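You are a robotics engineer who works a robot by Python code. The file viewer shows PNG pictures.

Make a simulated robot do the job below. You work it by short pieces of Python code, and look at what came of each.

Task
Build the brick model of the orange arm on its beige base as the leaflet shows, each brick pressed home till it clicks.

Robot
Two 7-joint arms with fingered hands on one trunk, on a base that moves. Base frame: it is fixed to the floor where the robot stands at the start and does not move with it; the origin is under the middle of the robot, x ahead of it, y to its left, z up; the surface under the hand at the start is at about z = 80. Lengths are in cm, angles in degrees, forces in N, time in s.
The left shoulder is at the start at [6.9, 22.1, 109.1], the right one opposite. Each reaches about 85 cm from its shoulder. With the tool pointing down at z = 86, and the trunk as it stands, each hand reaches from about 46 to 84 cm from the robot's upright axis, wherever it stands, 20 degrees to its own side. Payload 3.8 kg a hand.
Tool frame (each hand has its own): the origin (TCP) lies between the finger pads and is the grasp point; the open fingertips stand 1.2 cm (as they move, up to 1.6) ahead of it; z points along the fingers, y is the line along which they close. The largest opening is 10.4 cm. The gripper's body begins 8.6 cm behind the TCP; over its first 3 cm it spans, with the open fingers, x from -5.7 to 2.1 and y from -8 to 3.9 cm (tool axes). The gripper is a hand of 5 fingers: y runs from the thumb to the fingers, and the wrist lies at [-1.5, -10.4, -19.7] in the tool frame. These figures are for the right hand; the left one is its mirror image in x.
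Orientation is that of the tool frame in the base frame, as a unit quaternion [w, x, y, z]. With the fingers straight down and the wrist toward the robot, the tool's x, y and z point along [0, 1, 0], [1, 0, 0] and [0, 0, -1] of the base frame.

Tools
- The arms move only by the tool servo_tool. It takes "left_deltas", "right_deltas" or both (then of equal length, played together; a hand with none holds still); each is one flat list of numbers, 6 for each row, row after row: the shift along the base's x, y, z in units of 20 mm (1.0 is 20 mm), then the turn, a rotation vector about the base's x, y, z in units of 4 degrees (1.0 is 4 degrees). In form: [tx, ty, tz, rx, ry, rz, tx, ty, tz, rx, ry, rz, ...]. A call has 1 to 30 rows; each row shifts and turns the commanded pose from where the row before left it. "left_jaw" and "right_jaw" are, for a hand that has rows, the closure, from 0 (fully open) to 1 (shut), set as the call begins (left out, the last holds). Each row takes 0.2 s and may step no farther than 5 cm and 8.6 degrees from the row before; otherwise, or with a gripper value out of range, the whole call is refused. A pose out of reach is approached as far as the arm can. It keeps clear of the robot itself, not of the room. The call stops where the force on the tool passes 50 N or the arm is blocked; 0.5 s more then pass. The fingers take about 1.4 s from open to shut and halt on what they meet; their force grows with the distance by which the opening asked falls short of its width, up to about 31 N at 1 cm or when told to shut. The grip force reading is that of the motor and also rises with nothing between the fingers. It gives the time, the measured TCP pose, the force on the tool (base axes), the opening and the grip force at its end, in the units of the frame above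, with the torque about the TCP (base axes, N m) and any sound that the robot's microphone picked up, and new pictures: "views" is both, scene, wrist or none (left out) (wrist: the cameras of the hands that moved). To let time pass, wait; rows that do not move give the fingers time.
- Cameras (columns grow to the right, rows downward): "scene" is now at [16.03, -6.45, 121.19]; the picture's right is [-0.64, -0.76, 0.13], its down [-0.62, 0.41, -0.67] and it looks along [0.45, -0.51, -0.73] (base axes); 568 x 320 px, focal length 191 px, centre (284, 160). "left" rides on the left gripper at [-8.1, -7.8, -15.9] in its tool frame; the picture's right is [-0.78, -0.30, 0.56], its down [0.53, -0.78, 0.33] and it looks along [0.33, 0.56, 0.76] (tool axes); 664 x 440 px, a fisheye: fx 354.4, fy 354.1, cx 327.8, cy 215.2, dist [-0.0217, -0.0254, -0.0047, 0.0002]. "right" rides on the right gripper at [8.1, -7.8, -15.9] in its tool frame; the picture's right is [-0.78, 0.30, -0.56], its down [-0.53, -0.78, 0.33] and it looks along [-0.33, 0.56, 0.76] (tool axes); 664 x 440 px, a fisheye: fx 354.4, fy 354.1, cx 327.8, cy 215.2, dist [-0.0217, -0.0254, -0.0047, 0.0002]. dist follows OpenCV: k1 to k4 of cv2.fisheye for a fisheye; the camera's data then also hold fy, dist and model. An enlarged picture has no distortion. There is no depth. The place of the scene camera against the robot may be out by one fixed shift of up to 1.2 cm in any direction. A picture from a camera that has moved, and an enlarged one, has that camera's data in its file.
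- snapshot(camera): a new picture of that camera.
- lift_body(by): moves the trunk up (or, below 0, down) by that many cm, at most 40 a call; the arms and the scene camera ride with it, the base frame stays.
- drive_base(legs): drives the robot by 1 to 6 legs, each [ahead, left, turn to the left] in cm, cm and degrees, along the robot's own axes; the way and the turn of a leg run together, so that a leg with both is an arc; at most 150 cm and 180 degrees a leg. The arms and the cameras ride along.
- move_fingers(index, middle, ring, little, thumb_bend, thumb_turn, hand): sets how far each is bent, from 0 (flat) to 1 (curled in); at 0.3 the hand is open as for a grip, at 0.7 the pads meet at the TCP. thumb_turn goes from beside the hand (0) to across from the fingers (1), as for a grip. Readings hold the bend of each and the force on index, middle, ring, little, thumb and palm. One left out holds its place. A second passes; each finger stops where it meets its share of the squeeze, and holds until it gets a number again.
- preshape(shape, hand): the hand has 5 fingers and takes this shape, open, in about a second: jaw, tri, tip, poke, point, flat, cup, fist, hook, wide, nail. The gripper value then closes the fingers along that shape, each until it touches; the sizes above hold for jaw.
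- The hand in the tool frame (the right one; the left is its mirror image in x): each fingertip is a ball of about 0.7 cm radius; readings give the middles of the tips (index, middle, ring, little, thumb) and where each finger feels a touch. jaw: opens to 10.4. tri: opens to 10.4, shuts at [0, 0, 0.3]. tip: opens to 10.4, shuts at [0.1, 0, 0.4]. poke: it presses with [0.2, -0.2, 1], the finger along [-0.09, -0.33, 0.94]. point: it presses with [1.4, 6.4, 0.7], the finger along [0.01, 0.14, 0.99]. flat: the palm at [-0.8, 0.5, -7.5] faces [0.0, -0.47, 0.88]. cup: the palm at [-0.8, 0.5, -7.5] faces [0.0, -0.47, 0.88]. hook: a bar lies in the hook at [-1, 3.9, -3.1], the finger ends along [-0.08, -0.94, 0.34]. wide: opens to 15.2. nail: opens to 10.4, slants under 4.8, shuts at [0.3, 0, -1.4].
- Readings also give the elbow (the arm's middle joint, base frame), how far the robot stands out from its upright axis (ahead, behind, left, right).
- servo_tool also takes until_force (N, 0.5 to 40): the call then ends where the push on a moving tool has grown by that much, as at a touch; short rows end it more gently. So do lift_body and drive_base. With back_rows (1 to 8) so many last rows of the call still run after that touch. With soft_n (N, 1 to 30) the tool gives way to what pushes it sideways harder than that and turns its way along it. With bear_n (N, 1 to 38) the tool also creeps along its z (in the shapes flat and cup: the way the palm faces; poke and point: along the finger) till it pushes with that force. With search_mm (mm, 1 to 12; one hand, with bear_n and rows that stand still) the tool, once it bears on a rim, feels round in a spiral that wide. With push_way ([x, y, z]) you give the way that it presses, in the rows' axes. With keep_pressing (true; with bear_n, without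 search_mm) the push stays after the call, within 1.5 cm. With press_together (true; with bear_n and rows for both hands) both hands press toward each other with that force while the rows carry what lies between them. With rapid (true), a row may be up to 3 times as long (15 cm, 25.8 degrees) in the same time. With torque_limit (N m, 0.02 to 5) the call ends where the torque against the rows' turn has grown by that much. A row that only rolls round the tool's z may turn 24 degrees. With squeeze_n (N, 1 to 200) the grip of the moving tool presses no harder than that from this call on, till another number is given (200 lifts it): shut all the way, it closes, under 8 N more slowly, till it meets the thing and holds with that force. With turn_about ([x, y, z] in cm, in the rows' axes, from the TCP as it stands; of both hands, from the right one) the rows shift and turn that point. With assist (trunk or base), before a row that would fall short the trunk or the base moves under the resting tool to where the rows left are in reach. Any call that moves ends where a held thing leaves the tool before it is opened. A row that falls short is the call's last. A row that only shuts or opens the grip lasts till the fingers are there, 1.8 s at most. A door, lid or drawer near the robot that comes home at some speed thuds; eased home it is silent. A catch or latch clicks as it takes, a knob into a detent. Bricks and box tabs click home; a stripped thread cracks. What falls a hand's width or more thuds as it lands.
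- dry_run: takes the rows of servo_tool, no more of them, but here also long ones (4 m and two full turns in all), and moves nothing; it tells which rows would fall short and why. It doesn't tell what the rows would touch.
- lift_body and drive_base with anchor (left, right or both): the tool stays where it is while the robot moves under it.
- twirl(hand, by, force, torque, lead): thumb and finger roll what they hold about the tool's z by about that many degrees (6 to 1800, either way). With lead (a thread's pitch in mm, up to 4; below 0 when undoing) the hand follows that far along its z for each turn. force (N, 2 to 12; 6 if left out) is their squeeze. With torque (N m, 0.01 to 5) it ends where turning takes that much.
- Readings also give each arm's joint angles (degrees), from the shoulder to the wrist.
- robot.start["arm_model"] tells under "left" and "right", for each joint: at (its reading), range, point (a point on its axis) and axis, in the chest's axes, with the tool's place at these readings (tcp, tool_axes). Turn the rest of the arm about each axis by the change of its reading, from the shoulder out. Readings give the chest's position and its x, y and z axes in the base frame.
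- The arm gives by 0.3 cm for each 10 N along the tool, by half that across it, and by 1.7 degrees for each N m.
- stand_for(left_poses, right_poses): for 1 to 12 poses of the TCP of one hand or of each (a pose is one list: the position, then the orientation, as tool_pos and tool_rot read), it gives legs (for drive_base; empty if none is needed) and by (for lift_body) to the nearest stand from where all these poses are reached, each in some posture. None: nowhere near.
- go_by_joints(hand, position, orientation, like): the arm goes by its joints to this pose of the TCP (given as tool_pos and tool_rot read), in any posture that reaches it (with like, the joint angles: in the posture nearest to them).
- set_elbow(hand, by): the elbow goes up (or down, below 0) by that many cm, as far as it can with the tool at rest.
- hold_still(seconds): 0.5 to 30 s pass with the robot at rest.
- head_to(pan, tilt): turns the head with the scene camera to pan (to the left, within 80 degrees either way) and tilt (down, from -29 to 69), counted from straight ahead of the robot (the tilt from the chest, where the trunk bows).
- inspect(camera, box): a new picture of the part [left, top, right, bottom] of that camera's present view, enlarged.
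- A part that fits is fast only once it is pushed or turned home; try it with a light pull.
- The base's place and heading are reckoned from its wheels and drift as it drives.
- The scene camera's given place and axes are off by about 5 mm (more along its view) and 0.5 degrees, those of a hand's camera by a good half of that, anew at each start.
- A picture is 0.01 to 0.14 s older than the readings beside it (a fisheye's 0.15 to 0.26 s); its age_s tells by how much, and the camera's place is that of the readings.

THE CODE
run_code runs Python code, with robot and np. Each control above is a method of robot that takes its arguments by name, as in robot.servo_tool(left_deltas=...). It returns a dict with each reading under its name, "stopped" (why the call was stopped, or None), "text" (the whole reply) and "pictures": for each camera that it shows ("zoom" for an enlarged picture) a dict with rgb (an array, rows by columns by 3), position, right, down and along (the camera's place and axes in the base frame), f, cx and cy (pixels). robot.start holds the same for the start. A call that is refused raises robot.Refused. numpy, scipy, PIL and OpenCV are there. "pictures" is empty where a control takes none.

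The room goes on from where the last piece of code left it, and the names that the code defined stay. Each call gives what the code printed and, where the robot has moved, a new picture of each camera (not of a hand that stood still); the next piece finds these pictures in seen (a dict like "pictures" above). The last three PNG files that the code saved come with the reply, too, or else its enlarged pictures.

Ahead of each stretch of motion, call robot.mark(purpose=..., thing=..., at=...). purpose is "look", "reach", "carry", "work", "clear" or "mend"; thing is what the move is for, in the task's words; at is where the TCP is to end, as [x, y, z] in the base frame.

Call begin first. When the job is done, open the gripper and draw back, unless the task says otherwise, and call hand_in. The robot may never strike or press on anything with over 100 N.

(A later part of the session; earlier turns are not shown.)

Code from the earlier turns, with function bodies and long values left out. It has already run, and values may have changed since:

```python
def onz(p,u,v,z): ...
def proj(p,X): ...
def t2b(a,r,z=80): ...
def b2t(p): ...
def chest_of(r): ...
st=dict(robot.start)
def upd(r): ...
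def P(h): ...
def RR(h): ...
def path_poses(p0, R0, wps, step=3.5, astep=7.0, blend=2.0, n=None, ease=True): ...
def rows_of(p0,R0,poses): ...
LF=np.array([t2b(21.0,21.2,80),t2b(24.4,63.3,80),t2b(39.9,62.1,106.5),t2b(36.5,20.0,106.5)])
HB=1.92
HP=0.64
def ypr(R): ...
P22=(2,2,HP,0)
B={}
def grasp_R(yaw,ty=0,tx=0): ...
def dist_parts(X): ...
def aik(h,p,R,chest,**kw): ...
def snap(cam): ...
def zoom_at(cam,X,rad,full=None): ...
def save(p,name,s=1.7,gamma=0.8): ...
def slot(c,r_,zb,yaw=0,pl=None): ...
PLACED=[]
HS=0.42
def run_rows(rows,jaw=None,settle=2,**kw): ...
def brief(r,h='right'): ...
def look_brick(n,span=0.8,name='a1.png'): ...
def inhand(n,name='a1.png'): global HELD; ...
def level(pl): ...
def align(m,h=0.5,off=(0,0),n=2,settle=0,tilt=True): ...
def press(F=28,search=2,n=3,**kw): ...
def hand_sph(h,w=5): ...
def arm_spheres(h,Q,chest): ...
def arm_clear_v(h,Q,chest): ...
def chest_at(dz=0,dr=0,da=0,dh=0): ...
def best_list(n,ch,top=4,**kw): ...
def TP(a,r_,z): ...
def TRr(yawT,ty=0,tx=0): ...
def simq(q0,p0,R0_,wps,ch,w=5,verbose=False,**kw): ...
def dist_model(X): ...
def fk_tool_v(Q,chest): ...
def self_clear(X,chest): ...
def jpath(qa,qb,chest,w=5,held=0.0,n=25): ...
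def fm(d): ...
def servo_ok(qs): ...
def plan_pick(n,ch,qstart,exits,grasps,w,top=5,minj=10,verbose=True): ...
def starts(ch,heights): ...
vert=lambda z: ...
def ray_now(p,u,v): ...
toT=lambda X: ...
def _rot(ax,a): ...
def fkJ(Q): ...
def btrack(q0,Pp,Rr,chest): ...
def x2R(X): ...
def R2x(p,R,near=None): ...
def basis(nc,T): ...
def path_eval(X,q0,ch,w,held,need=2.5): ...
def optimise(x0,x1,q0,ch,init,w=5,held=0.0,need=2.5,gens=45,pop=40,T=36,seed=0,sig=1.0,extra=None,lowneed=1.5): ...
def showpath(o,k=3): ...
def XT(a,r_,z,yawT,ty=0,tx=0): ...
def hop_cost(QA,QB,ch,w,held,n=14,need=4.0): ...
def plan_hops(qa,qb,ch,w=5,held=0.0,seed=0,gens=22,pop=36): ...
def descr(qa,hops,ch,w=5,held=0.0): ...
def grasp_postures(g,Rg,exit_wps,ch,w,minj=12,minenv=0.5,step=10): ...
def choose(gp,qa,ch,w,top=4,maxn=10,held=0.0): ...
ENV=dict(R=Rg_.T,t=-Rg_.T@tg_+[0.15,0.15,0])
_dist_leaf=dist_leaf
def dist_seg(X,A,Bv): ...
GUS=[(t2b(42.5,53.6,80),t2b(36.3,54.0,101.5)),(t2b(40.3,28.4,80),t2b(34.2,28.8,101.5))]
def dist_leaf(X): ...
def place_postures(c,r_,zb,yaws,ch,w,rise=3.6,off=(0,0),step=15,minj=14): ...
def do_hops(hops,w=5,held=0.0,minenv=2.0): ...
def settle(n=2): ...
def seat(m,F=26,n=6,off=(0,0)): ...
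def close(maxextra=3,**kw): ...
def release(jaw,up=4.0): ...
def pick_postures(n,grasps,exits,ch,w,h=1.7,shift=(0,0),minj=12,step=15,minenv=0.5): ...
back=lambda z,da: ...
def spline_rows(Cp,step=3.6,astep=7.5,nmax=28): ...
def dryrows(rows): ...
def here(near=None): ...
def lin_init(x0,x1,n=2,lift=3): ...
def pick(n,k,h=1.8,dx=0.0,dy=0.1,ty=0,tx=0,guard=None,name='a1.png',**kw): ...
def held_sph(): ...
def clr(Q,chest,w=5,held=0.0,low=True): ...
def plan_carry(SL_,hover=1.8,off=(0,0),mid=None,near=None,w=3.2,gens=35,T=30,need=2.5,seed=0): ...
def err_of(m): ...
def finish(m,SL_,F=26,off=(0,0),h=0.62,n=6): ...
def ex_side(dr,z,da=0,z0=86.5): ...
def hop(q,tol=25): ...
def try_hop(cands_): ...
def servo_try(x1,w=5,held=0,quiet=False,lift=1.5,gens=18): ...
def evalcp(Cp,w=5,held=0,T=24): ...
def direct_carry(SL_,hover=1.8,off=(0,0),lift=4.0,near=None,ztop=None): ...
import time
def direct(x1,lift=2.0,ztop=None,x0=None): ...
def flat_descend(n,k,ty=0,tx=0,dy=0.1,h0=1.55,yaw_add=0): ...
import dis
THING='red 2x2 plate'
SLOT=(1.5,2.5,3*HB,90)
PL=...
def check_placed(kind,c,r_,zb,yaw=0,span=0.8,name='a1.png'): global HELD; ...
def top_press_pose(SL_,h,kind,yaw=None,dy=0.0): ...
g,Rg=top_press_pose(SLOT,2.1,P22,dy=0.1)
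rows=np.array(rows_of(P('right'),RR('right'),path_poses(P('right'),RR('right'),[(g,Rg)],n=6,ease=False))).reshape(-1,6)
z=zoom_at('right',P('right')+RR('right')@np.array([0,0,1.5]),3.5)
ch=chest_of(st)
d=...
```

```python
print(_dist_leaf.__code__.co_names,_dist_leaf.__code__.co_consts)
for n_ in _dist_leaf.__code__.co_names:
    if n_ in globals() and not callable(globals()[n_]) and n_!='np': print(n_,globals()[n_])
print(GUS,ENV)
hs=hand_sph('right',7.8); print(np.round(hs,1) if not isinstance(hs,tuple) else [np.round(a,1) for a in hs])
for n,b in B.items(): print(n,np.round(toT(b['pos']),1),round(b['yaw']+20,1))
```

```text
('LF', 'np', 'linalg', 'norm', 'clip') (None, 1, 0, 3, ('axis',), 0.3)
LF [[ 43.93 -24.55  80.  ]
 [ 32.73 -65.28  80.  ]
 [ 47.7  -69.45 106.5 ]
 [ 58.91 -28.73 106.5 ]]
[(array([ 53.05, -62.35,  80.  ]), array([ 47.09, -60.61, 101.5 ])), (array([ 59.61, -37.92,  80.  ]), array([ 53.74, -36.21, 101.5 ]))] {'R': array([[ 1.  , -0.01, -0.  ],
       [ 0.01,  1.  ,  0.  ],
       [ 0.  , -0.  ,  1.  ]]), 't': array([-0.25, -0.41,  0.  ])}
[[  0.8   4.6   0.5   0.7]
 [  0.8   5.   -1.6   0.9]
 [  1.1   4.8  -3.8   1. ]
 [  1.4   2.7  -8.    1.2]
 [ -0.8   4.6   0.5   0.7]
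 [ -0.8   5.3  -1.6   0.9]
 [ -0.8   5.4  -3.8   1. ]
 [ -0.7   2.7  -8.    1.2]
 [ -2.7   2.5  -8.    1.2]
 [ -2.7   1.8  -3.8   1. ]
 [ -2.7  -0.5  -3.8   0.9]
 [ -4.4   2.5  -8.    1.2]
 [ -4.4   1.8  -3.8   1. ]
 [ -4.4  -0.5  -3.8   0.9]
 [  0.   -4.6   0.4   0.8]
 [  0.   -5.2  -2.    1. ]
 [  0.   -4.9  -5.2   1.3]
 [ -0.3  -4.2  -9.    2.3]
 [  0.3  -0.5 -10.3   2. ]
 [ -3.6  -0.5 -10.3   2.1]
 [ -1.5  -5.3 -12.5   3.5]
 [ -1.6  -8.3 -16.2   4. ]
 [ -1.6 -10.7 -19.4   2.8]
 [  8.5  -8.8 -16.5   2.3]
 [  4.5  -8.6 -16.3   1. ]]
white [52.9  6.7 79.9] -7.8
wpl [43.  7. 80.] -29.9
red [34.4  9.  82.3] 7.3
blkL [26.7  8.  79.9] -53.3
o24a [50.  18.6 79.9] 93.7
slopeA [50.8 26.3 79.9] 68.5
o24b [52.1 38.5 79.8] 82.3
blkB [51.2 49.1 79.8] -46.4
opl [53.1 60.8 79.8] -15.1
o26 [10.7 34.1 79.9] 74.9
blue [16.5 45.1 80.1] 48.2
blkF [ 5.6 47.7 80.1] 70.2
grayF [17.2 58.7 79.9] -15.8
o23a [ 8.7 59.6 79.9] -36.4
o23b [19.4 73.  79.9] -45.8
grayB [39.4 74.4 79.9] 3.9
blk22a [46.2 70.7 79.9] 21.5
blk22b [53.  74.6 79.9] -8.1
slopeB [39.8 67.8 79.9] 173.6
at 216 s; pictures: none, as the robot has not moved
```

```python
print(toT(np.array(LF)))
def parts_report(q,chz,w,held=0.0):
    Q=np.atleast_2d(q)
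    p,R=fk_tool_v(Q,chz)
    hs=hand_sph('right',w)
    X=p[0]+hs[:,:3]@R[0].T
    d=np.array(dist_parts(X))-hs[:,3]
    A=arm_spheres('right',Q,chz)
    return d,A
d,A=parts_report([39,84,-117,47,34,49,57],ch,7.8)
print(d.shape, [np.shape(a) for a in A])
print(np.round(d.min(1),1),d.argmin(1))
```

```text
Traceback (most recent call last):
  File "code141", line 1, in <module>
    print(toT(np.array(LF)))
          ~~~^^^^^^^^^^^^^^
  File "code67", line 6, in <lambda>
    toT=lambda X:(np.r_[b2t(ENV['R']@X+ENV['t']),X[2]])
                            ~~~~~~~~^~
ValueError: matmul: Input operand 1 has a mismatch in its core dimension 0, with gufunc signature (n?,k),(k,m?)->(n?,m?) (size 4 is different from 3)
at 216 s; pictures: none, as the robot has not moved
```

```python
print([np.round(b2t(x),1) for x in LF],[ (np.round(b2t(a),1),np.round(b2t(c),1)) for a,c in GUS])
def parts_report(q,chz,w,held=0.0):
    Q=np.atleast_2d(np.array(q,float))
    p,R=fk_tool_v(Q,chz)
    hs=hand_sph('right',w)
    X=p[0]+hs[:,:3]@R[0].T
    d=np.array(dist_parts(X))-hs[:,3]
    A=arm_spheres('right',Q,chz)
    return d,A
d,A=parts_report([39,84,-117,47,34,49,57],ch,7.8)
print(d.shape, [np.shape(a) for a in A])
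print(np.round(d.min(1),1),d.argmin(1))
```

```text
[array([21. , 21.2]), array([24.4, 63.3]), array([39.9, 62.1]), array([36.5, 20. ])] [(array([42.5, 53.6]), array([36.3, 54. ])), (array([40.3, 28.4]), array([34.2, 28.8]))]
(3, 25) [(1, 24, 3), (24,)]
[ 5.1  1.1 43.9] [23 11  2]
at 216 s; pictures: none, as the robot has not moved
```

```python
dis.dis(evalcp)
```

```text
4           RESUME                   0

  5           LOAD_GLOBAL              1 (basis + NULL)
              LOAD_GLOBAL              3 (len + NULL)
              LOAD_FAST                0 (Cp)
              CALL                     1
              LOAD_FAST                3 (T)
              CALL                     2
              LOAD_FAST                0 (Cp)
              BINARY_OP                4 (@)
              STORE_FAST               4 (X)
              LOAD_GLOBAL              5 (path_eval + NULL)
              LOAD_FAST                4 (X)
              LOAD_CONST               0 (None)
              BINARY_SUBSCR
              LOAD_GLOBAL              6 (np)
              LOAD_ATTR                9 (array + NULL|self)
              LOAD_GLOBAL             10 (st)
              LOAD_CONST               1 ('right_joint angles')
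              BINARY_SUBSCR
              CALL                     1
              LOAD_GLOBAL             13 (chest_of + NULL)
              LOAD_GLOBAL             10 (st)
              CALL                     1
              LOAD_FAST_LOAD_FAST     18 (w, held)
              CALL                     5
              UNPACK_SEQUENCE          6
              STORE_FAST_STORE_FAST   86 (Q, err)
              STORE_FAST_STORE_FAST  120 (env, low)
              STORE_FAST_STORE_FAST  154 (sc, mj)

  6           LOAD_GLOBAL             15 (dict + NULL)
              LOAD_FAST_LOAD_FAST      4 (Cp, X)
              LOAD_FAST                5 (Q)
              LOAD_CONST               2 (0)
              BINARY_SUBSCR
              LOAD_FAST                7 (env)
              LOAD_CONST               2 (0)
              BINARY_SUBSCR
              LOAD_FAST                8 (low)
              LOAD_CONST               2 (0)
              BINARY_SUBSCR
              LOAD_FAST               10 (mj)
              LOAD_CONST               2 (0)
              BINARY_SUBSCR
              LOAD_CONST               3 (('Cp', 'X', 'Q', 'env', 'low', 'mj'))
              CALL_KW                  6
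              STORE_FAST              11 (o)
              LOAD_GLOBAL             17 (print + NULL)
              LOAD_CONST               4 ('env %.1f self %.1f mj %.0f q6 %.0f err %.2f')
              LOAD_FAST                7 (env)
              LOAD_ATTR               19 (min + NULL|self)
              CALL                     0
              LOAD_FAST                9 (sc)
              LOAD_ATTR               19 (min + NULL|self)
              CALL                     0
              LOAD_FAST               10 (mj)
              LOAD_ATTR               19 (min + NULL|self)
              CALL                     0
              LOAD_GLOBAL              6 (np)
              LOAD_ATTR               21 (abs + NULL|self)
              LOAD_FAST                5 (Q)
              LOAD_CONST               5 ((Ellipsis, 5))
              BINARY_SUBSCR
              CALL                     1
              LOAD_ATTR               19 (min + NULL|self)
              CALL                     0
              LOAD_FAST                6 (err)
              LOAD_ATTR               23 (max + NULL|self)
              CALL                     0
              BUILD_TUPLE              5
              BINARY_OP                6 (%)
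              LOAD_FAST                5 (Q)
              LOAD_CONST               6 ((0, -1))
              BINARY_SUBSCR
              LOAD_ATTR               25 (round + NULL|self)
              CALL                     0
              CALL                     2
              POP_TOP
              LOAD_FAST               11 (o)
              RETURN_VALUE
at 216 s; pictures: none, as the robot has not moved
```

```python
def evalq(Cp,q0,chz,w=5,held=0,T=40,quiet=True):
    X=basis(len(Cp),T)@Cp
    Q,err,env,low,sc,mj=path_eval(X[None],np.array(q0,float),chz,w,held)
    o=dict(Cp=Cp,X=X,Q=Q[0],env=env[0],low=low[0],mj=mj[0],err=err.max(),sc=sc.min())
    if not quiet: print(summ(o))
    return o
def summ(o): return 'env %.1f self %.1f mj %.0f |q6| %.0f err %.2f step %.0f %s -> %s'%(o['env'].min(),o['sc'],o['mj'].min(),np.abs(o['Q'][:,5]).min(),o['err'],np.abs(np.diff(o['Q'],axis=0)).max(),np.round(o['Q'][0]),np.round(o['Q'][-1]))
def iks(x,chz,step=15,margin=6):
    p,R=x2R(np.array(x,float))
    return np.array(aik('right',p,R,chz,phis=np.arange(0,360,step),margin=margin))
print(XT(52,38,82,82,-8,0), x2R(XT(52,38,82,82,-8,0))[1].round(2))
a0,r0,_z=toT(B['o24b']['pos']); y0=B['o24b']['yaw']+20
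for ty in (-4,-8,-12):
    xg=XT(a0,r0,81.8,y0,ty,0)
    Qg=iks(xg,ch)
    e=clr(Qg,ch,7.8,0.0)
    print(ty,len(Qg))
    for q,ee in zip(Qg,e[0]):
        if ee>0.8: print('   ',np.round(q),round(ee,1))
```

```text
[ 67.26 -50.94  82.    62.    -8.     0.  ] [ 0.46  0.88 -0.07]
Traceback (most recent call last):
  File "code144", line 15, in <module>
    Qg=iks(xg,ch)
  File "code144", line 9, in iks
    p,R=x2R(np.array(x,float))
    ^^^
ValueError: too many values to unpack (expected 2)
at 216 s; pictures: none, as the robot has not moved
```

```python
def iks(x,chz,step=15,margin=6):
    x=np.array(x,float)
    return np.array(aik('right',x[:3],x2R(x),chz,phis=np.arange(0,360,step),margin=margin))
for dz in (0,3,6):
  chz=chest_at(dz)
  for ty in (-4,-8,-12):
    xg=XT(a0,r0,81.8,y0,ty,0)
    Qg=iks(xg,chz)
    if len(Qg)==0: print(dz,ty,'none'); continue
    e=clr(Qg,chz,7.8,0.0)
    print(dz,ty,len(Qg))
    for q,ee in zip(Qg,e[0]):
        if ee>0.8: print('   ',np.round(q),round(ee,1))
```

```text
0 -4 35
    [ -41.   86.  -26.   55. -157.  -41. -124.] 1.8
    [-41.  86. -26.  55.  23.  41.  56.] 1.8
    [-54.  79.  -0.  55.   2.  39.  66.] 1.8
    [-51.  72.  10.  55. -20.  40.  76.] 1.1
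0 -8 30
0 -12 35
    [ 143.   87.  139.   65. -128.  -35. -149.] 2.3
    [143.  87. 139.  65.  52.  35.  31.] 2.3
    [ -37.   93.  -41.   65. -128.  -35. -149.] 2.3
    [-37.  93. -41.  65.  52.  35.  31.] 2.3
3 -4 33
    [  40.   80. -123.   46. -135.  -46. -132.] 1.8
    [   4.   81.  -74.   46. -154.  -43. -125.] 1.8
    [  40.   80. -123.   46.   45.   46.   48.] 1.8
    [  4.  81. -74.  46.  26.  43.  55.] 1.8
    [-22.  77. -35.  46.   6.  42.  63.] 1.8
    [-31.  71. -12.  46. -14.  42.  71.] 1.4
3 -8 34
    [  45.   82. -127.   52. -131.  -41. -140.] 2.1
    [ -11.   83.  -59.   52. -151.  -37. -132.] 2.1
    [  45.   82. -127.   52.   49.   41.   40.] 2.1
    [-11.  83. -59.  52.  29.  37.  48.] 2.1
    [-36.  77. -20.  52.   8.  35.  58.] 1.7
3 -12 36
    [  51.   84. -132.   57. -125.  -37. -149.] 2.3
    [ -28.   84.  -40.   57. -146.  -32. -141.] 1.8
    [  51.   84. -132.   57.   55.   37.   31.] 2.3
    [-28.  84. -40.  57.  34.  32.  39.] 1.8
    [-47.  77.  -9.  57.  11.  30.  51.] 0.9
    [ 152.   96.  140.   57. -146.  -32. -141.] 1.8
    [152.  96. 140.  57.  34.  32.  39.] 1.8
6 -4 32
    [  37.   68. -139.   33. -117.  -53. -132.] 1.8
    [  27.   71. -115.   33. -133.  -50. -129.] 1.8
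    [  13.   72.  -87.   33. -150.  -47. -125.] 1.8
    [  37.   68. -139.   33.   63.   53.   48.] 1.8
    [  27.   71. -115.   33.   47.   50.   51.] 1.8
    [ 13.  72. -87.  33.  30.  47.  55.] 1.8
    [ -0.  70. -60.  33.  11.  46.  60.] 1.8
    [-10.  67. -37.  33.  -7.  46.  66.] 1.4
6 -8 30
    [  30.   75. -115.   42. -129.  -44. -138.] 2.1
    [   8.   76.  -80.   42. -148.  -40. -133.] 2.1
    [  30.   75. -115.   42.   51.   44.   42.] 2.1
    [  8.  76. -80.  42.  32.  40.  47.] 2.1
    [-11.  73. -48.  42.  13.  38.  55.] 1.7
    [-21.  69. -25.  42.  -8.  38.  63.] 0.9
6 -12 30
    [  32.   77. -116.   48. -123.  -39. -148.] 2.1
    [   1.   78.  -72.   48. -143.  -35. -141.] 1.7
    [  32.   77. -116.   48.   57.   39.   32.] 2.1
    [  1.  78. -72.  48.  37.  35.  39.] 1.7
    [-21.  74. -37.  48.  16.  32.  48.] 1.0
at 216 s; pictures: none, as the robot has not moved
```

```python
chz=chest_at(5)
bp,bR=slot(8.5,2.5,2*HB+HP,0); aS,rS,zS=toT(bp); print(aS,rS,zS)
xg=XT(a0,r0,81.8,y0,-7,0)
Qg=iks(xg,chz,step=10); e=clr(Qg,chz,7.8,0.0)[0]
for q in Qg[e>1.6]:
  for yT in (101.6,281.6,-78.4):
    Cp=np.array([xg,XT(a0-0.2,r0,85,y0,-6,0),XT(51.0,r0,89,y0+3,0,0),XT(51.0,r0,94,y0+5,0,0),XT(50.5,r0-1,104,y0+5,0,0),XT(47,r0-3,113,y0+(yT-y0)*0.2,0,0),XT(33,r0-10,114,y0+(yT-y0)*0.45,0,0),XT(18,rS+2,103,y0+(yT-y0)*0.8,0,0),XT(aS,rS,zS+8,yT,0,0),XT(aS,rS,zS+3.4,yT,0,0)])
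    oo=evalq(Cp,q,chz,6.4,2.0,T=60)
    if oo['err']<1.5: print(yT,summ(oo))
```

```text
13.535478262640073 15.154778704522373 85.10725448640785
101.6 env 0.1 self 13.6 mj 0 |q6| 1 err 0.65 step 8 [  40.   76. -129.   44. -125.  -45. -138.] -> [ -16.   78.  -33.  122. -155.   25. -146.]
101.6 env 0.1 self 13.6 mj 0 |q6| 1 err 0.65 step 7 [  25.   78. -105.   44. -137.  -43. -135.] -> [ -16.   78.  -33.  122. -155.   25. -146.]
101.6 env 0.1 self 13.6 mj 0 |q6| 1 err 0.29 step 7 [   6.   78.  -78.   44. -149.  -41. -131.] -> [ -16.   78.  -33.  122. -155.   25. -146.]
281.6 env 0.0 self 20.8 mj 6 |q6| 43 err 0.12 step 5 [  40.   76. -129.   44.   55.   45.   42.] -> [  50.   46.  -85.   95. -107.  104.   22.]
281.6 env 0.0 self 20.8 mj 4 |q6| 42 err 0.50 step 10 [  25.   78. -105.   44.   43.   43.   45.] -> [  46.   46.  -79.   95. -110.  107.   21.]
101.6 env 0.1 self 13.6 mj 4 |q6| 1 err 0.39 step 12 [  6.  78. -78.  44.  31.  41.  49.] -> [-21.  75. -26. 122.  28. -26.  28.]
101.6 env 0.1 self 13.6 mj 3 |q6| 1 err 0.11 step 5 [-10.  76. -53.  44.  17.  39.  54.] -> [ -8.  79. -41. 122.  22. -24.  38.]
at 216 s; pictures: none, as the robot has not moved
```

```python
q=np.array([40,76,-129,44,-125,-45,-138.])
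# best (a,yaw,ty,tx) at every height, hand only
hs=hand_sph('right',7.8)
def hand_env(x):
    X=x[:3]+hs[:,:3]@x2R(x).T
    d=np.array(dist_parts(X))-hs[:,3]
    return d.min(1)
for z in (82,85,88,91,94,97,100,103,106,109):
    best=[]
    for a in np.arange(47,54.1,0.5):
        for yw in (82,90,98):
            for ty in (-8,-4,0,4):
                d=hand_env(XT(a,r0,z,yw,ty,0)); best.append((min(d.min(),3.5)-0.002*abs(yw-82)-0.01*abs(ty)-0.01*abs(a-a0),a,yw,ty,np.round(d[:2],1)))
    best.sort(key=lambda t:-t[0]); print(z,best[0][1:],best[1][1:],[ (np.round(hand_env(XT(a,r0,z,82,0,0))[:2],1)) for a in (51,52)])
```

```text
82 (np.float64(48.5), 98, 0, array([3.7, 3.8])) (np.float64(50.5), 90, -4, array([3.7, 3.6])) [array([3.9, 2.3]), array([4.7, 1.3])]
85 (np.float64(51.0), 98, -8, array([3.1, 3.4])) (np.float64(50.5), 98, -4, array([3.2, 2.9])) [array([2.3, 2.3]), array([3.2, 1.3])]
88 (np.float64(52.0), 98, -8, array([2.4, 2.4])) (np.float64(51.0), 98, -4, array([2.1, 2.4])) [array([0.8, 2.3]), array([1.7, 1.3])]
91 (np.float64(51.5), 90, 0, array([1.8, 1.9])) (np.float64(49.0), 98, 4, array([1.9, 2.2])) [array([0.4, 2.3]), array([1.3, 1.3])]
94 (np.float64(48.0), 98, 4, array([3. , 3.2])) (np.float64(49.0), 90, 4, array([2.9, 3.3])) [array([2.3, 2.3]), array([2.9, 1.3])]
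97 (np.float64(49.5), 82, 0, array([4.5, 3.8])) (np.float64(49.0), 82, 0, array([4.4, 4.3])) [array([4.9, 2.3]), array([5.4, 1.3])]
100 (np.float64(49.5), 82, 0, array([7.5, 3.8])) (np.float64(49.0), 82, 0, array([7.4, 4.3])) [array([7.8, 2.3]), array([8.1, 1.3])]
103 (np.float64(49.5), 82, 0, array([9. , 3.8])) (np.float64(49.0), 82, 0, array([8.5, 4.3])) [array([10.4,  2.3]), array([10.9,  1.3])]
106 (np.float64(49.5), 82, 0, array([9.2, 3.8])) (np.float64(49.0), 82, 0, array([8.7, 4.3])) [array([10.7,  2.3]), array([11.7,  1.3])]
109 (np.float64(49.5), 82, 0, array([9.6, 3.8])) (np.float64(49.0), 82, 0, array([9.2, 4.3])) [array([11.1,  2.3]), array([12.1,  1.3])]
at 216 s; pictures: none, as the robot has not moved
```

```python
for dz in (3,6):
  chz=chest_at(dz)
  x=XT(aS,rS,zS+1.9,101.6)
  Qg=iks(x,chz,step=15); e=clr(Qg,chz,6.4,0)
  print(dz)
  for i,q in enumerate(Qg):
    if e[0][i]>1.5 and e[-1][i]>3: print('  ',np.round(q),[round(float(v[i]),1) for v in e])
```

```text
3
   [  5.  83. -55. 123.  18. -23.  46.] [8.3, 0.5, 13.5]
   [-30.  71. -15. 123.  33. -29.  20.] [8.3, 0.5, 13.5]
   [-36.  57.  -4. 123.  41. -36.   1.] [8.3, 0.5, 13.5]
   [-36.  43.   2. 123.  43. -45. -13.] [8.3, 0.5, 13.5]
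   [-35.  30.   7. 123.  43. -53. -25.] [8.3, 0.5, 13.5]
   [-32.  16.  12. 123.  41. -62. -37.] [8.3, 0.5, 9.1]
   [ -30.   71.  -15.  123. -147.   29. -160.] [8.3, 0.5, 13.5]
   [ -35.   30.    7.  123. -137.   53.  155.] [8.3, 0.5, 13.5]
   [ -32.   16.   12.  123. -139.   62.  143.] [8.3, 0.5, 9.1]
6
   [  77.   75. -136.  118.  -11.  -21.   85.] [8.3, 0.5, 13.7]
   [ 17.  79. -70. 118.  12. -21.  51.] [8.3, 0.5, 13.7]
   [-21.  69. -27. 118.  30. -26.  22.] [8.3, 0.5, 13.7]
   [-30.  57. -12. 118.  39. -32.   1.] [8.3, 0.5, 13.7]
   [-33.  43.  -3. 118.  43. -41. -14.] [8.3, 0.5, 13.7]
   [-33.  30.   4. 118.  43. -49. -27.] [8.3, 0.5, 13.7]
   [-31.  17.  10. 118.  41. -57. -38.] [8.3, 0.5, 9.2]
   [ -21.   69.  -27.  118. -150.   26. -158.] [8.3, 0.5, 13.7]
   [ -33.   43.   -3.  118. -137.   41.  166.] [8.3, 0.5, 13.7]
   [ -33.   30.    4.  118. -137.   49.  153.] [8.3, 0.5, 13.7]
   [ -31.   17.   10.  118. -139.   57.  142.] [8.3, 0.5, 9.2]
at 216 s; pictures: none, as the robot has not moved
```

```python
def opt2(Cp,q0,chz,w,held,free=None,need=2.6,lam=0.004,gens=30,pop=40,T=30,seed=0,sig=(1.2,1.2,0.8,7,3,3),minj=10,qend=None,lowneed=None):
    rng=np.random.default_rng(seed); Cp=np.array(Cp,float); n=len(Cp)
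    mask=np.zeros((n,6)); mask[1:-1]=1
    if free is not None: mask=np.array(free,float)
    S=np.array(sig)[None]*mask; Bm=basis(n,T)
    def cost(D):
        X=np.einsum('tn,knj->ktj',Bm,Cp[None]+D)
        Q,err,env,low,sc,mj=path_eval(X,np.array(q0,float),chz,w,held)
        c=(np.maximum(0,need-env)**2).mean(1)*6+np.maximum(0,need-env.min(1))**2+0.02*np.maximum(0,minj-mj.min(1))**2+3*np.maximum(0,err.max(1)-0.15)+0.2*np.maximum(0,4-sc.min(1))**2
        if lowneed is not None: c+=(np.maximum(0,lowneed-low[:,3:-3])**2).max(1)
        Dn=D/np.array(sig); c+=lam*(Dn**2).sum((1,2))+lam*(np.diff(Dn,axis=1)**2).sum((1,2))
        if qend is not None: c+=0.0005*((Q[:,-1]-qend)**2).sum(1)
        return c
    mu=np.zeros((n,6)); sd=S.copy(); best=(cost(mu[None])[0],mu.copy())
    for g in range(gens):
        D=mu[None]+rng.standard_normal((pop,n,6))*sd[None]; D[0]=mu; D[1]=best[1]
        c=cost(D); i=np.argsort(c)
        if c[i[0]]<best[0]: best=(c[i[0]],D[i[0]].copy())
        el=D[i[:pop//5]]; mu=el.mean(0); sd=0.7*sd+0.3*(el.std(0)*1.15+0.02*S)
    o=evalq(Cp+best[1],q0,chz,w,held,T=T); o['cost']=best[0]
    return o
chz=chest_at(5)
xg=XT(a0,r0,81.8,y0,-6,0)
Qg=iks(xg,chz,step=10); e=clr(Qg,chz,7.8,0.0)[0]
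cand=[q for q in Qg[e>1.6] if q[5]<0 and q[0]<100]
Cup=np.array([xg,XT(a0,r0,84.5,y0+1,-5,0),XT(51.7,r0,88,92,-3,0),XT(50.8,r0,92,96,0,0),XT(49.5,r0,98,96,1,0),XT(48,r0-1,106,96,0,0),XT(46,r0-2,111,96,0,0)])
free=np.ones((7,6)); free[0]=0; free[1]=[0.3,0.3,0,0.2,0.6,0.6]; free[-1]=[1,1,0,1,1,1]
res=[]
for q in cand:
    t0=time.time()
    oo=opt2(Cup,q,chz,7.8,0,free=free,need=2.5,gens=20); res.append(oo)
    print(round(oo['cost'],2),summ(oo),round(time.time()-t0))
```

```text
3.51 env 1.6 self 22.9 mj 2 |q6| 44 err 0.16 step 8 [  39.   75. -128.   42. -126.  -47. -136.] -> [  13.  135.  -80.   97. -161.  -44. -116.] 2
3.08 env 1.5 self 23.4 mj 5 |q6| 42 err 0.09 step 5 [  25.   77. -105.   42. -138.  -44. -133.] -> [  15.  133.  -82.   95. -159.  -48. -119.] 2
2.47 env 1.6 self 23.0 mj 8 |q6| 42 err 0.06 step 4 [   8.   77.  -80.   42. -150.  -42. -129.] -> [  10.  134.  -80.   96. -155.  -47. -119.] 2
at 216 s; pictures: none, as the robot has not moved
```

```python
showpath(res[2],2)
q=cand[2]
best=None
for sd_ in range(3):
    oo=opt2(res[2]['Cp'],q,chz,7.8,0,free=free,need=2.4,gens=50,pop=60,seed=sd_,lam=0.002)
    print(round(oo['cost'],2),summ(oo))
    if best is None or oo['cost']<best['cost']: best=oo
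showpath(best,2)
```

```text
[52.1 38.5 81.8] [82. -6.  0.] [   8.   77.  -80.   42. -150.  -42. -129.] env 1.9 low -1.9
    [52.  38.2 83.9] [84. -6. -1.] [   7.   81.  -79.   48. -150.  -43. -130.] env 2.1 low 0.2
    [51.8 38.  85.6] [87. -5. -2.] [   8.   84.  -80.   49. -151.  -45. -131.] env 2.3 low 1.9
    [51.7 37.8 87.1] [89. -4. -3.] [  10.   86.  -81.   50. -152.  -48. -130.] env 2.2 low 3.3
    [51.8 37.7 88.4] [91. -4. -3.] [  11.   87.  -82.   50. -154.  -51. -130.] env 2.0 low 4.6
    [52.  37.7 89.6] [92. -4. -3.] [  12.   89.  -82.   51. -155.  -52. -129.] env 1.7 low 5.8
    [52.2 37.8 90.8] [92. -4. -3.] [  12.   91.  -82.   53. -155.  -51. -129.] env 1.6 low 7.1
    [52.2 38.  92.2] [92. -5. -2.] [  12.   94.  -82.   57. -155.  -50. -128.] env 1.6 low 8.5
    [51.9 38.2 93.8] [91. -4. -2.] [  12.   98.  -82.   62. -155.  -48. -127.] env 2.0 low 10.1
    [51.2 38.4 95.7] [89. -3. -1.] [  12.  103.  -82.   68. -155.  -46. -125.] env 2.8 low 12.1
    [50.3 38.7 97.8] [88. -2.  0.] [  11.  108.  -81.   74. -155.  -45. -123.] env 3.6 low 14.1
    [ 49.2  38.9 100.1] [88. -1.  1.] [  10.  113.  -81.   79. -155.  -45. -122.] env 4.5 low 16.4
    [ 48.1  39.1 102.8] [89. -1.  1.] [   9.  118.  -80.   83. -156.  -46. -121.] env 5.3 low 19.0
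    [ 47.1  39.4 105.7] [90. -1.  2.] [   8.  124.  -80.   88. -156.  -48. -121.] env 6.2 low 22.0
    [ 46.4  39.6 109.1] [90. -2.  2.] [   9.  131.  -80.   93. -155.  -47. -120.] env 7.0 low 25.3
    [ 46.2  39.8 111. ] [88. -3.  2.] [  10.  134.  -80.   96. -155.  -47. -119.] env 7.6 low 27.1
1.09 env 1.7 self 23.1 mj 9 |q6| 42 err 0.07 step 4 [   8.   77.  -80.   42. -150.  -42. -129.] -> [   7.  134.  -82.   94. -152.  -49. -117.]
1.27 env 1.7 self 23.8 mj 8 |q6| 42 err 0.07 step 5 [   8.   77.  -80.   42. -150.  -42. -129.] -> [   6.  132.  -81.   90. -153.  -55. -125.]
1.41 env 1.6 self 24.4 mj 9 |q6| 41 err 0.07 step 4 [   8.   77.  -80.   42. -150.  -42. -129.] -> [  12.  130.  -84.   89. -155.  -62. -125.]
    [52.1 38.5 81.8] [82. -6.  0.] [   8.   77.  -80.   42. -150.  -42. -129.] env 1.9 low -1.9
    [51.7 37.8 83.7] [85. -6. -4.] [   5.   80.  -78.   45. -146.  -46. -134.] env 2.4 low -0.2
    [51.4 37.  85.1] [87. -6. -6.] [   5.   82.  -78.   47. -145.  -48. -136.] env 2.7 low 1.1
    [51.4 36.1 86.3] [88. -6. -7.] [   6.   83.  -78.   49. -146.  -49. -136.] env 2.5 low 2.2
    [51.6 35.5 87.6] [90. -6. -7.] [   8.   85.  -78.   51. -149.  -49. -135.] env 2.3 low 3.5
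    [52.1 35.3 88.9] [92. -7. -6.] [  10.   87.  -79.   52. -151.  -50. -134.] env 2.2 low 4.9
    [52.4 35.5 90.6] [94. -7. -6.] [  11.   90.  -79.   53. -154.  -50. -133.] env 1.8 low 6.6
    [52.6 35.9 92.4] [94. -7. -5.] [  11.   93.  -79.   57. -155.  -49. -132.] env 1.7 low 8.5
    [52.2 36.4 94.5] [92. -6. -4.] [  11.   99.  -79.   63. -154.  -47. -130.] env 2.1 low 10.7
    [51.4 36.9 96.8] [90. -5. -2.] [  10.  105.  -79.   70. -153.  -45. -127.] env 2.8 low 13.0
    [50.3 37.6 99.2] [87. -4. -1.] [  10.  111.  -80.   77. -152.  -43. -125.] env 3.7 low 15.6
    [ 49.1  38.3 101.7] [86. -2.  0.] [   9.  116.  -80.   83. -152.  -43. -123.] env 4.7 low 18.0
    [ 47.9  39.  104.1] [86. -2.  1.] [   8.  122.  -80.   87. -152.  -44. -122.] env 5.8 low 20.4
    [ 46.9  39.8 106.7] [87. -1.  2.] [   8.  127.  -81.   90. -152.  -46. -121.] env 6.8 low 22.9
    [ 46.3  40.7 109.5] [86. -1.  2.] [   7.  132.  -81.   93. -152.  -48. -119.] env 6.9 low 25.7
    [ 46.2  41.2 111. ] [84.  0.  3.] [   7.  134.  -82.   94. -152.  -49. -117.] env 7.2 low 27.2
at 216 s; pictures: none, as the robot has not moved
```

```python
THING='orange 2x4 brick'
robot.mark(purpose='reach',thing=THING,at=[float(v) for v in xg[:3]])
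r=upd(robot.lift_body(by=5)); brief(st); print(st['chest position'],st['trunk travel left (down, up)'])
ch=chest_of(st)
Cup=res[2]['Cp'].copy()
Qg=iks(xg,ch,step=5); e=clr(Qg,ch,7.8,0.0)[0]
cand=[q for q in Qg[e>1.6] if q[5]<0 and q[0]<100]
for q in cand:
    print(summ(evalq(Cup,q,ch,7.8,0)))
```

```text
pos [40.71, -5.19, 97.27] ypr [-8.35  0.24 -0.1 ] F [0.3, -0.2, -0.2] T [0.03, -0.01, 0.03] w 8.11 ff [0.1, 0.1, 0.0, 0.0, 0.0, 0.0] q [68.5, 45.1, -97.8, 115.0, -140.9, 101.9, -46.5] t 217.0
   stopped: None {'stopped in leg 1': "the robot was blocked (the scanner: something stands in the base's way); the commanded pose is now the measured one", 'right_mean force': [0.2, 0.13, 0.22], 'right_touch': [None, [-0.35, 1.18, -2.5], None, None, None], 'stopped in row 8 (right hand)': "the force on the tool changed by as much as was asked; the commanded pose now lies on the row's line, as far along as the tool got", 'the right tool went since the first touch': [-0.03, 0.13, -0.12], 'stopped in row 9 (right hand)': "the force on the tool changed by as much as was asked; the commanded pose now lies on the row's line, as far along as the tool got", 'stopped in row 5 (right hand)': "the force on the tool changed by as much as was asked; the commanded pose now lies on the row's line, as far along as the tool got", 'heard': 'click'}
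[-1.24, -25.82, 134.85] [-41.9, 3.8]
env 1.6 self 23.2 mj 1 |q6| 43 err 0.18 step 12 [  46.   74. -139.   43. -121.  -47. -138.] -> [  16.  134.  -80.   96. -162.  -45. -114.]
env 1.6 self 23.2 mj 1 |q6| 43 err 0.13 step 9 [  41.   75. -129.   43. -126.  -46. -137.] -> [  16.  134.  -80.   96. -162.  -45. -115.]
env 1.6 self 23.2 mj 2 |q6| 43 err 0.09 step 6 [  34.   76. -118.   43. -132.  -45. -135.] -> [  15.  134.  -80.   96. -162.  -45. -115.]
env 1.6 self 23.2 mj 3 |q6| 43 err 0.06 step 3 [  26.   77. -106.   43. -138.  -43. -133.] -> [  15.  134.  -80.   96. -161.  -45. -115.]
env 1.6 self 23.1 mj 4 |q6| 42 err 0.04 step 3 [  18.   77.  -93.   43. -144.  -42. -131.] -> [  14.  134.  -80.   96. -159.  -45. -116.]
env 1.6 self 23.0 mj 7 |q6| 41 err 0.04 step 3 [   9.   77.  -80.   43. -151.  -41. -129.] -> [  11.  134.  -80.   96. -157.  -46. -118.]
env 1.6 self 22.7 mj 7 |q6| 40 err 0.04 step 3 [   1.   77.  -67.   43. -157.  -41. -127.] -> [   3.  135.  -79.   96. -147.  -48. -124.]
at 217 s; pictures: scene, right, left
```

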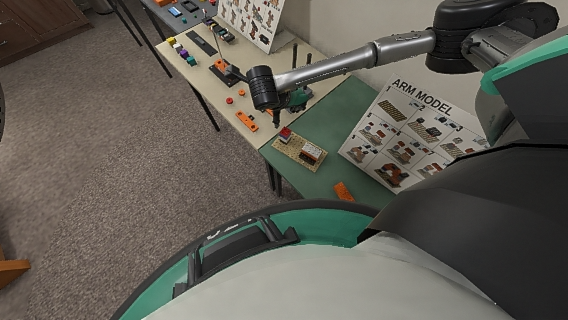

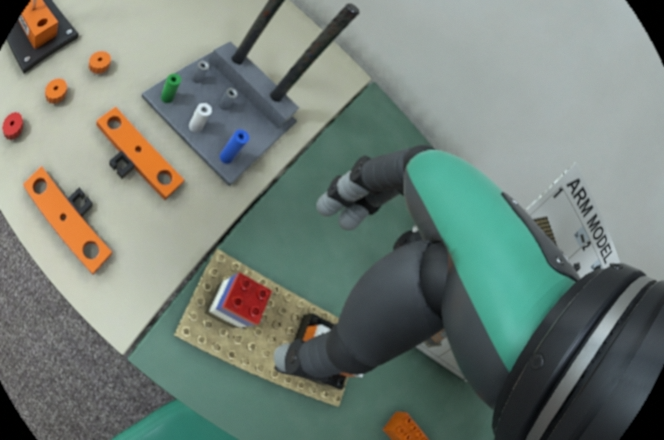

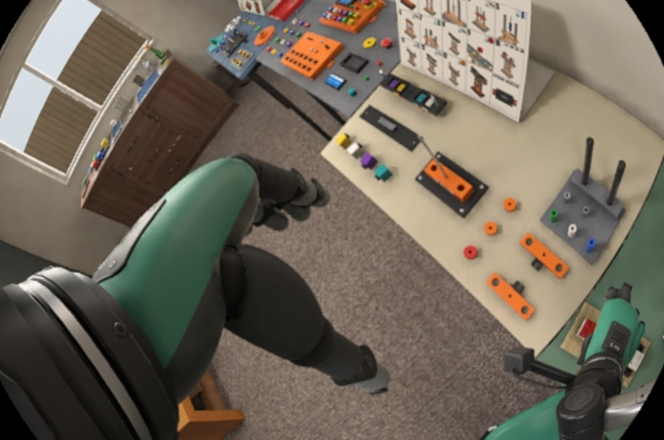

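```python
xt=XT(46.5,39,110,90,-2,1)
Cdn=np.vstack([xt,Cup[::-1][1:-1],XT(a0,r0,84.3,y0,-5,0)])
Cdn=np.vstack([xt,Cup[::-1][1:-2],XT(51.9,38.2,86,86,-5.5,-1),XT(a0,r0,84.3,y0,-6,0)])
print(np.round([np.r_[toT(c[:3]),c[3]+20,c[4:]] for c in Cdn],1))
Qt=iks(xt,ch,step=6)
qa=np.array(st['right_joint angles'])
good=[]
for q in Qt:
    if q[5]<0 and q[4]<-100 and q[0]<100:
        oo=evalq(np.vstack([Cdn,xg]),q,ch,7.8,0)
        print(summ(oo))
        if oo['env'].min()>1.4 and oo['mj'].min()>6: good.append(q)
```

```text
[[ 46.5  39.  110.   90.   -2.    1. ]
 [ 46.5  39.4 106.3  92.3   0.3   2.1]
 [ 49.5  39.   99.3  85.1  -1.1   1.1]
 [ 53.1  37.9  92.   92.8  -5.9  -2.6]
 [ 51.2  37.4  88.2  92.9  -2.6  -4.1]
 [ 51.9  38.2  86.   86.   -5.5  -1. ]
 [ 52.1  38.5  84.3  82.3  -6.    0. ]]
env 1.4 self 24.3 mj 2 |q6| 39 err 0.33 step 15 [ -43.  141.  -75.   93. -105.  -75. -144.] -> [  -4.   76.  -60.   43. -161.  -40. -125.]
env 1.5 self 24.0 mj 2 |q6| 39 err 0.30 step 14 [ -37.  139.  -75.   93. -110.  -71. -143.] -> [  -4.   76.  -60.   43. -161.  -40. -125.]
env 1.5 self 23.8 mj 2 |q6| 39 err 0.24 step 11 [ -31.  138.  -75.   93. -115.  -67. -141.] -> [  -4.   76.  -60.   43. -161.  -40. -125.]
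env 1.5 self 23.6 mj 2 |q6| 39 err 0.18 step 9 [ -25.  137.  -75.   93. -120.  -63. -139.] -> [  -4.   76.  -60.   43. -161.  -40. -125.]
env 1.5 self 23.5 mj 3 |q6| 39 err 0.13 step 5 [ -19.  136.  -75.   93. -126.  -60. -136.] -> [  -3.   76.  -61.   43. -161.  -40. -125.]
env 1.6 self 23.4 mj 3 |q6| 39 err 0.13 step 4 [ -13.  135.  -76.   93. -132.  -57. -133.] -> [  -3.   76.  -62.   43. -160.  -40. -126.]
env 1.6 self 23.5 mj 4 |q6| 39 err 0.11 step 3 [  -6.  134.  -76.   93. -138.  -54. -130.] -> [  -2.   76.  -64.   43. -159.  -40. -126.]
env 1.6 self 23.6 mj 6 |q6| 40 err 0.09 step 3 [   0.  133.  -77.   93. -145.  -51. -126.] -> [   0.   77.  -67.   43. -157.  -41. -127.]
env 1.6 self 23.9 mj 7 |q6| 40 err 0.05 step 3 [   7.  132.  -78.   93. -152.  -49. -121.] -> [   4.   77.  -73.   43. -154.  -41. -128.]
at 217 s; pictures: none, as the robot has not moved
```

```python
qb=good[-1]
out=[]
for sd_ in range(2):
    h=plan_hops(qa,qb,ch,w=7.8,seed=sd_)
    print(type(h),h if len(str(h))<300 else '')
    out.append(h)
```

```text
<class 'tuple'> (np.float64(3.981796002378532), [array([  59.56,  132.11,  -82.21,  135.09, -134.91,    4.55, -134.3 ]), array([   6.76,  131.57,  -78.32,   92.83, -152.41,  -49.16, -121.24])])
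<class 'tuple'> (np.float64(3.9989215253367925), [array([  59.56,  125.95,  -77.41,  131.94, -131.33,   21.44, -121.02]), array([   6.76,  131.57,  -78.32,   92.83, -152.41,  -49.16, -121.24])])
at 217 s; pictures: none, as the robot has not moved
```

```python
for h in out: descr(qa,h[1],ch,w=7.8)
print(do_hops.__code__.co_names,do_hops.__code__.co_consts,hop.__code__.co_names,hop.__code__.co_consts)
```

```text
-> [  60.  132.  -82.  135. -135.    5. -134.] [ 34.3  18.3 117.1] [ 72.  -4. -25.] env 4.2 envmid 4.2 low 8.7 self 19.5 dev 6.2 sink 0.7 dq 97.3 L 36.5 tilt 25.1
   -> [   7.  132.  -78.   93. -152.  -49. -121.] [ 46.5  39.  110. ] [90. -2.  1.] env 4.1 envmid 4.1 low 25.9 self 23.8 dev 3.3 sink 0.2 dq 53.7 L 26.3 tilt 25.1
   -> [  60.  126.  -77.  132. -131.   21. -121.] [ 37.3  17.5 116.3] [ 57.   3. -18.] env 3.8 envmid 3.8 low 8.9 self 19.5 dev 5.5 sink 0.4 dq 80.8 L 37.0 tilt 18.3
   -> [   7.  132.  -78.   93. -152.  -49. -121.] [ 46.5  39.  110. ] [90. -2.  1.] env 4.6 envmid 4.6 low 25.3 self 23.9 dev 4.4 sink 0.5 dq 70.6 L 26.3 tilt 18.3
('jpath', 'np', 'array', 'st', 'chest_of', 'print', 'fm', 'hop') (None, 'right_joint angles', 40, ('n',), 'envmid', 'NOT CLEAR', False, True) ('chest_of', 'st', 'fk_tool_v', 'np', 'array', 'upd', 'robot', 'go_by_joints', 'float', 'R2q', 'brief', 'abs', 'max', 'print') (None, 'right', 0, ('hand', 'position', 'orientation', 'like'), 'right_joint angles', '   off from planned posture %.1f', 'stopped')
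at 217 s; pictures: none, as the robot has not moved
```

```python
ok=do_hops(out[1][1],w=7.8)
_=settle(2)
p=snap('right')
def draw_env(p,name='a1.png',s=1.6):
    import cv2
    im=cv2.resize(np.ascontiguousarray(p['rgb']),None,fx=s,fy=s,interpolation=cv2.INTER_CUBIC)
    im=(255*(im/255.)**0.75).astype(np.uint8)
    def inv(X): return (np.array(X)-ENV['t'])@ENV['R']
    segs=[(LF[i],LF[(i+1)%4]) for i in range(4)]+list(GUS)+[(t2b(59.9,0,80),t2b(59.9-0.0185*85,85,80))]
    for A,Bv in segs:
        X=inv(np.linspace(A,Bv,60))
        ok=((X-p['position'])@p['along'])>0.5
        uv=proj(p,X[ok]) if ok.any() else []
        for u,v in np.array(uv).reshape(-1,2):
            if 0<=u<p['rgb'].shape[1] and 0<=v<p['rgb'].shape[0]: cv2.circle(im,(int((u+.5)*s),int((v+.5)*s)),1,(255,0,255),-1)
    from PIL import Image; Image.fromarray(im).save(name)
draw_env(p,'a2.png')
_=look_brick('o24b')
```

```text
pos [60.67, -26.55, 116.23] ypr [ 35.67 -17.82   3.35] F [0.5, -0.1, 0.4] T [0.02, 0.01, 0.0] w 8.15 ff [0.1, 0.0, 0.1, 0.0, 0.0, 0.0] q [56.9, 125.8, -75.0, 131.6, -131.5, 21.0, -119.5] t 220.1
   stopped: None {}
   off from planned posture 2.7
pos [61.71, -50.11, 110.04] ypr [69.95  0.81 -2.  ] F [0.4, 0.7, 0.2] T [-0.01, -0.04, -0.01] w 8.15 ff [0.1, 0.0, 0.0, 0.0, 0.0, 0.1] q [6.1, 132.2, -77.8, 93.4, -151.7, -49.1, -121.5] t 222.2
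   stopped: None {}
   off from planned posture 0.7
o24b [ 67.61 -51.91  79.79] moved [ 0.41 -0.45 -0.02] yaw 62.18 was 62.32 {'n': 540, 'N': 545, 'mad': 0.0047, 'sh': 0.019, 's': 0.73}
at 223 s; pictures: scene, right, a2.png, a1.png
```

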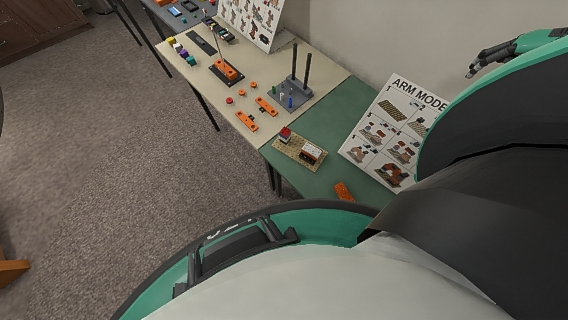

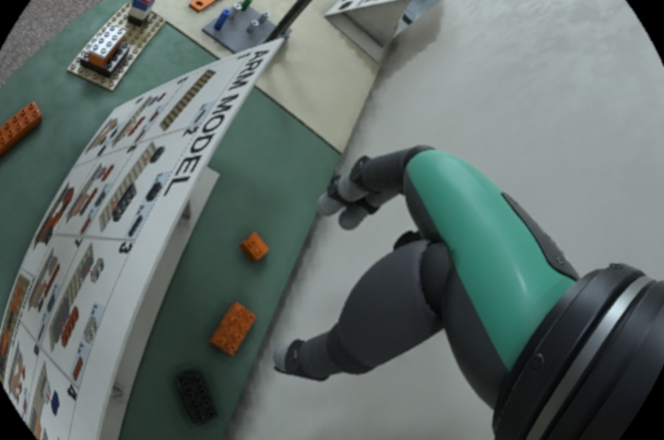

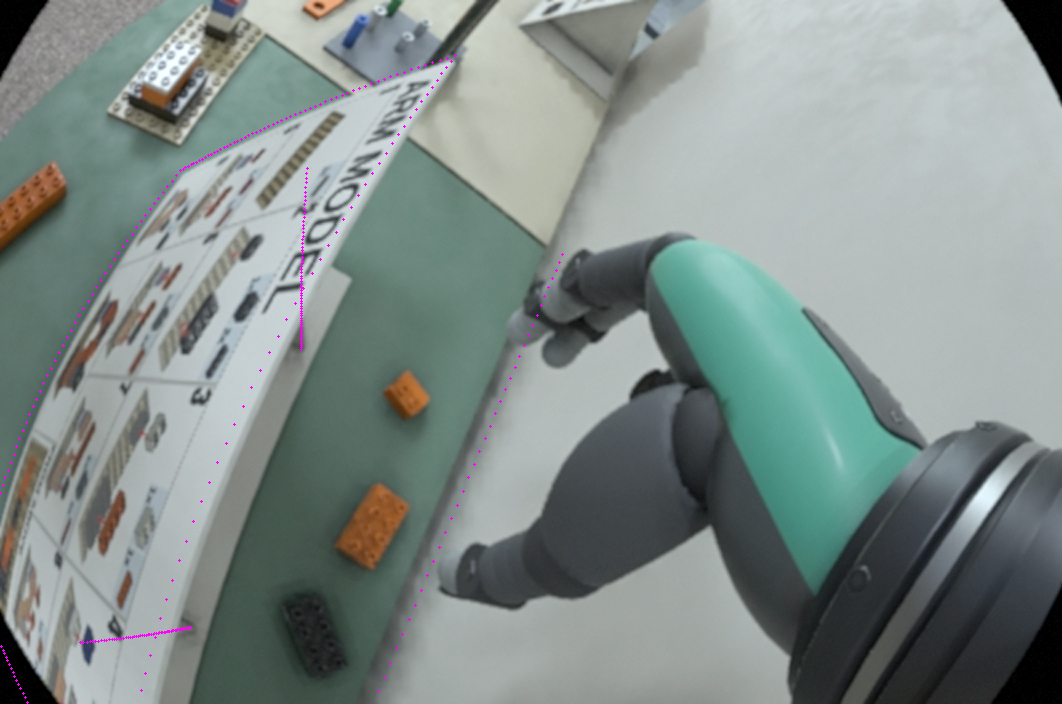

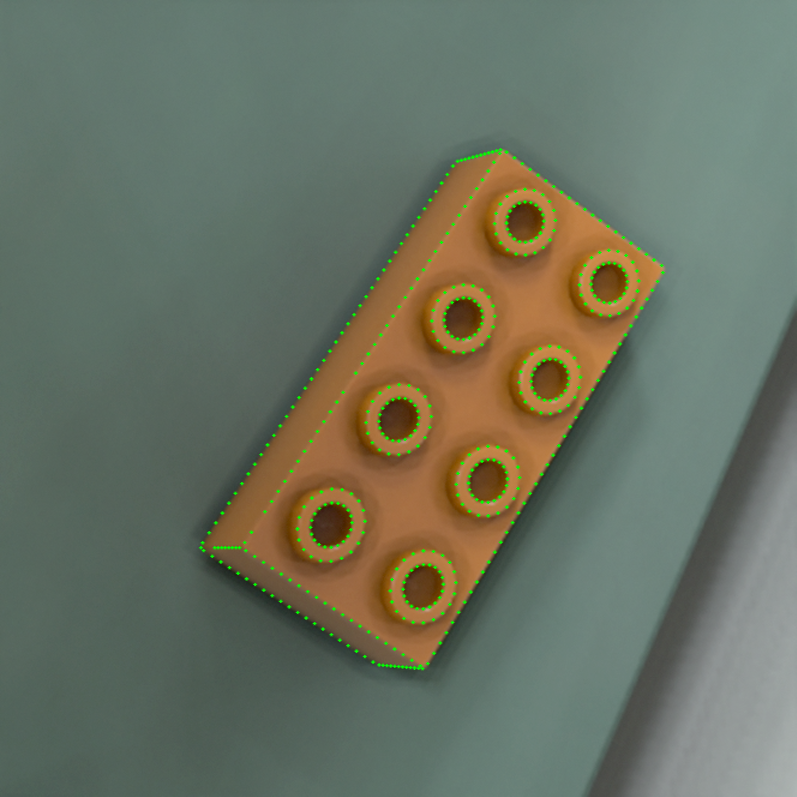

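```python
def inv(X): return (np.array(X)-ENV['t'])@ENV['R']
Xe=inv(LF[3]+(LF[2]-LF[3])*0.55)
z1=zoom_at('right',Xe,9.0); draw_env(z1,'a2.png',s=1.2)
z2=zoom_at('right',inv(t2b(59,38,80)),9.0); draw_env(z2,'a3.png',s=1.2)
print(z1['position'],toT(z1['position']),z1['f'],z1['rgb'].shape,z2['f'])
```

```text
[ 51.13 -54.47 125.49] [ 38.1   46.91 125.49] 412.2 (664, 664, 3) 1692.7
at 223 s; pictures: a2.png, a3.png
```

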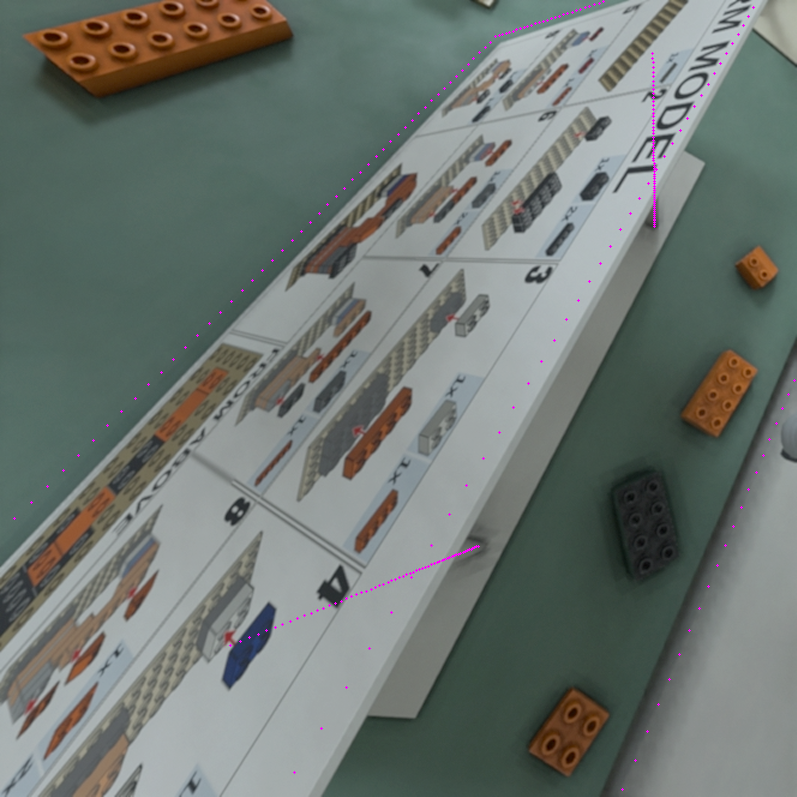

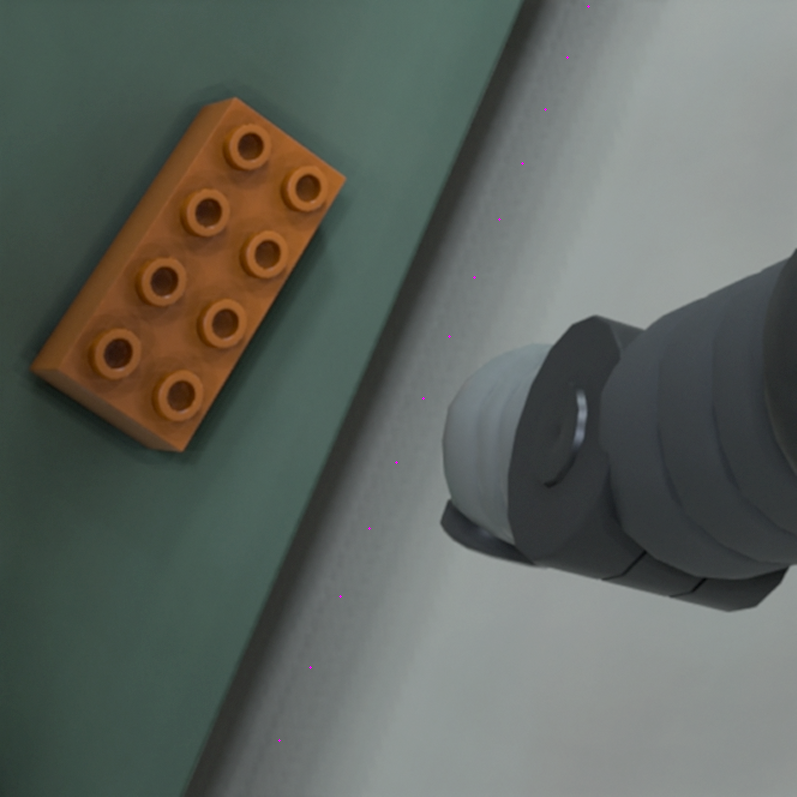

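```python
pts=[(720,88),(690,141),(560,370),(470,535),(368,714),(325,792)]
for u,v in pts:
    X=onz(z1,u/1.2,v/1.2,106.5)
    aa,rr,_=toT(X); am=36.5+(rr-20)*(39.9-36.5)/42.1
    print(np.round([aa,rr,am,aa-am],2))
from PIL import Image
Image.fromarray(z1['rgb']).resize((1328,1328),Image.BICUBIC).crop((500,0,1328,1328)).save('a2.png')
```

```text
[38.01 31.9  37.46  0.55]
[38.29 35.14 37.72  0.57]
[39.14 44.99 38.52  0.62]
[39.61 49.54 38.89  0.73]
[39.91 53.2  39.18  0.73]
[40.04 54.49 39.29  0.75]
at 223 s; pictures: a2.png
```

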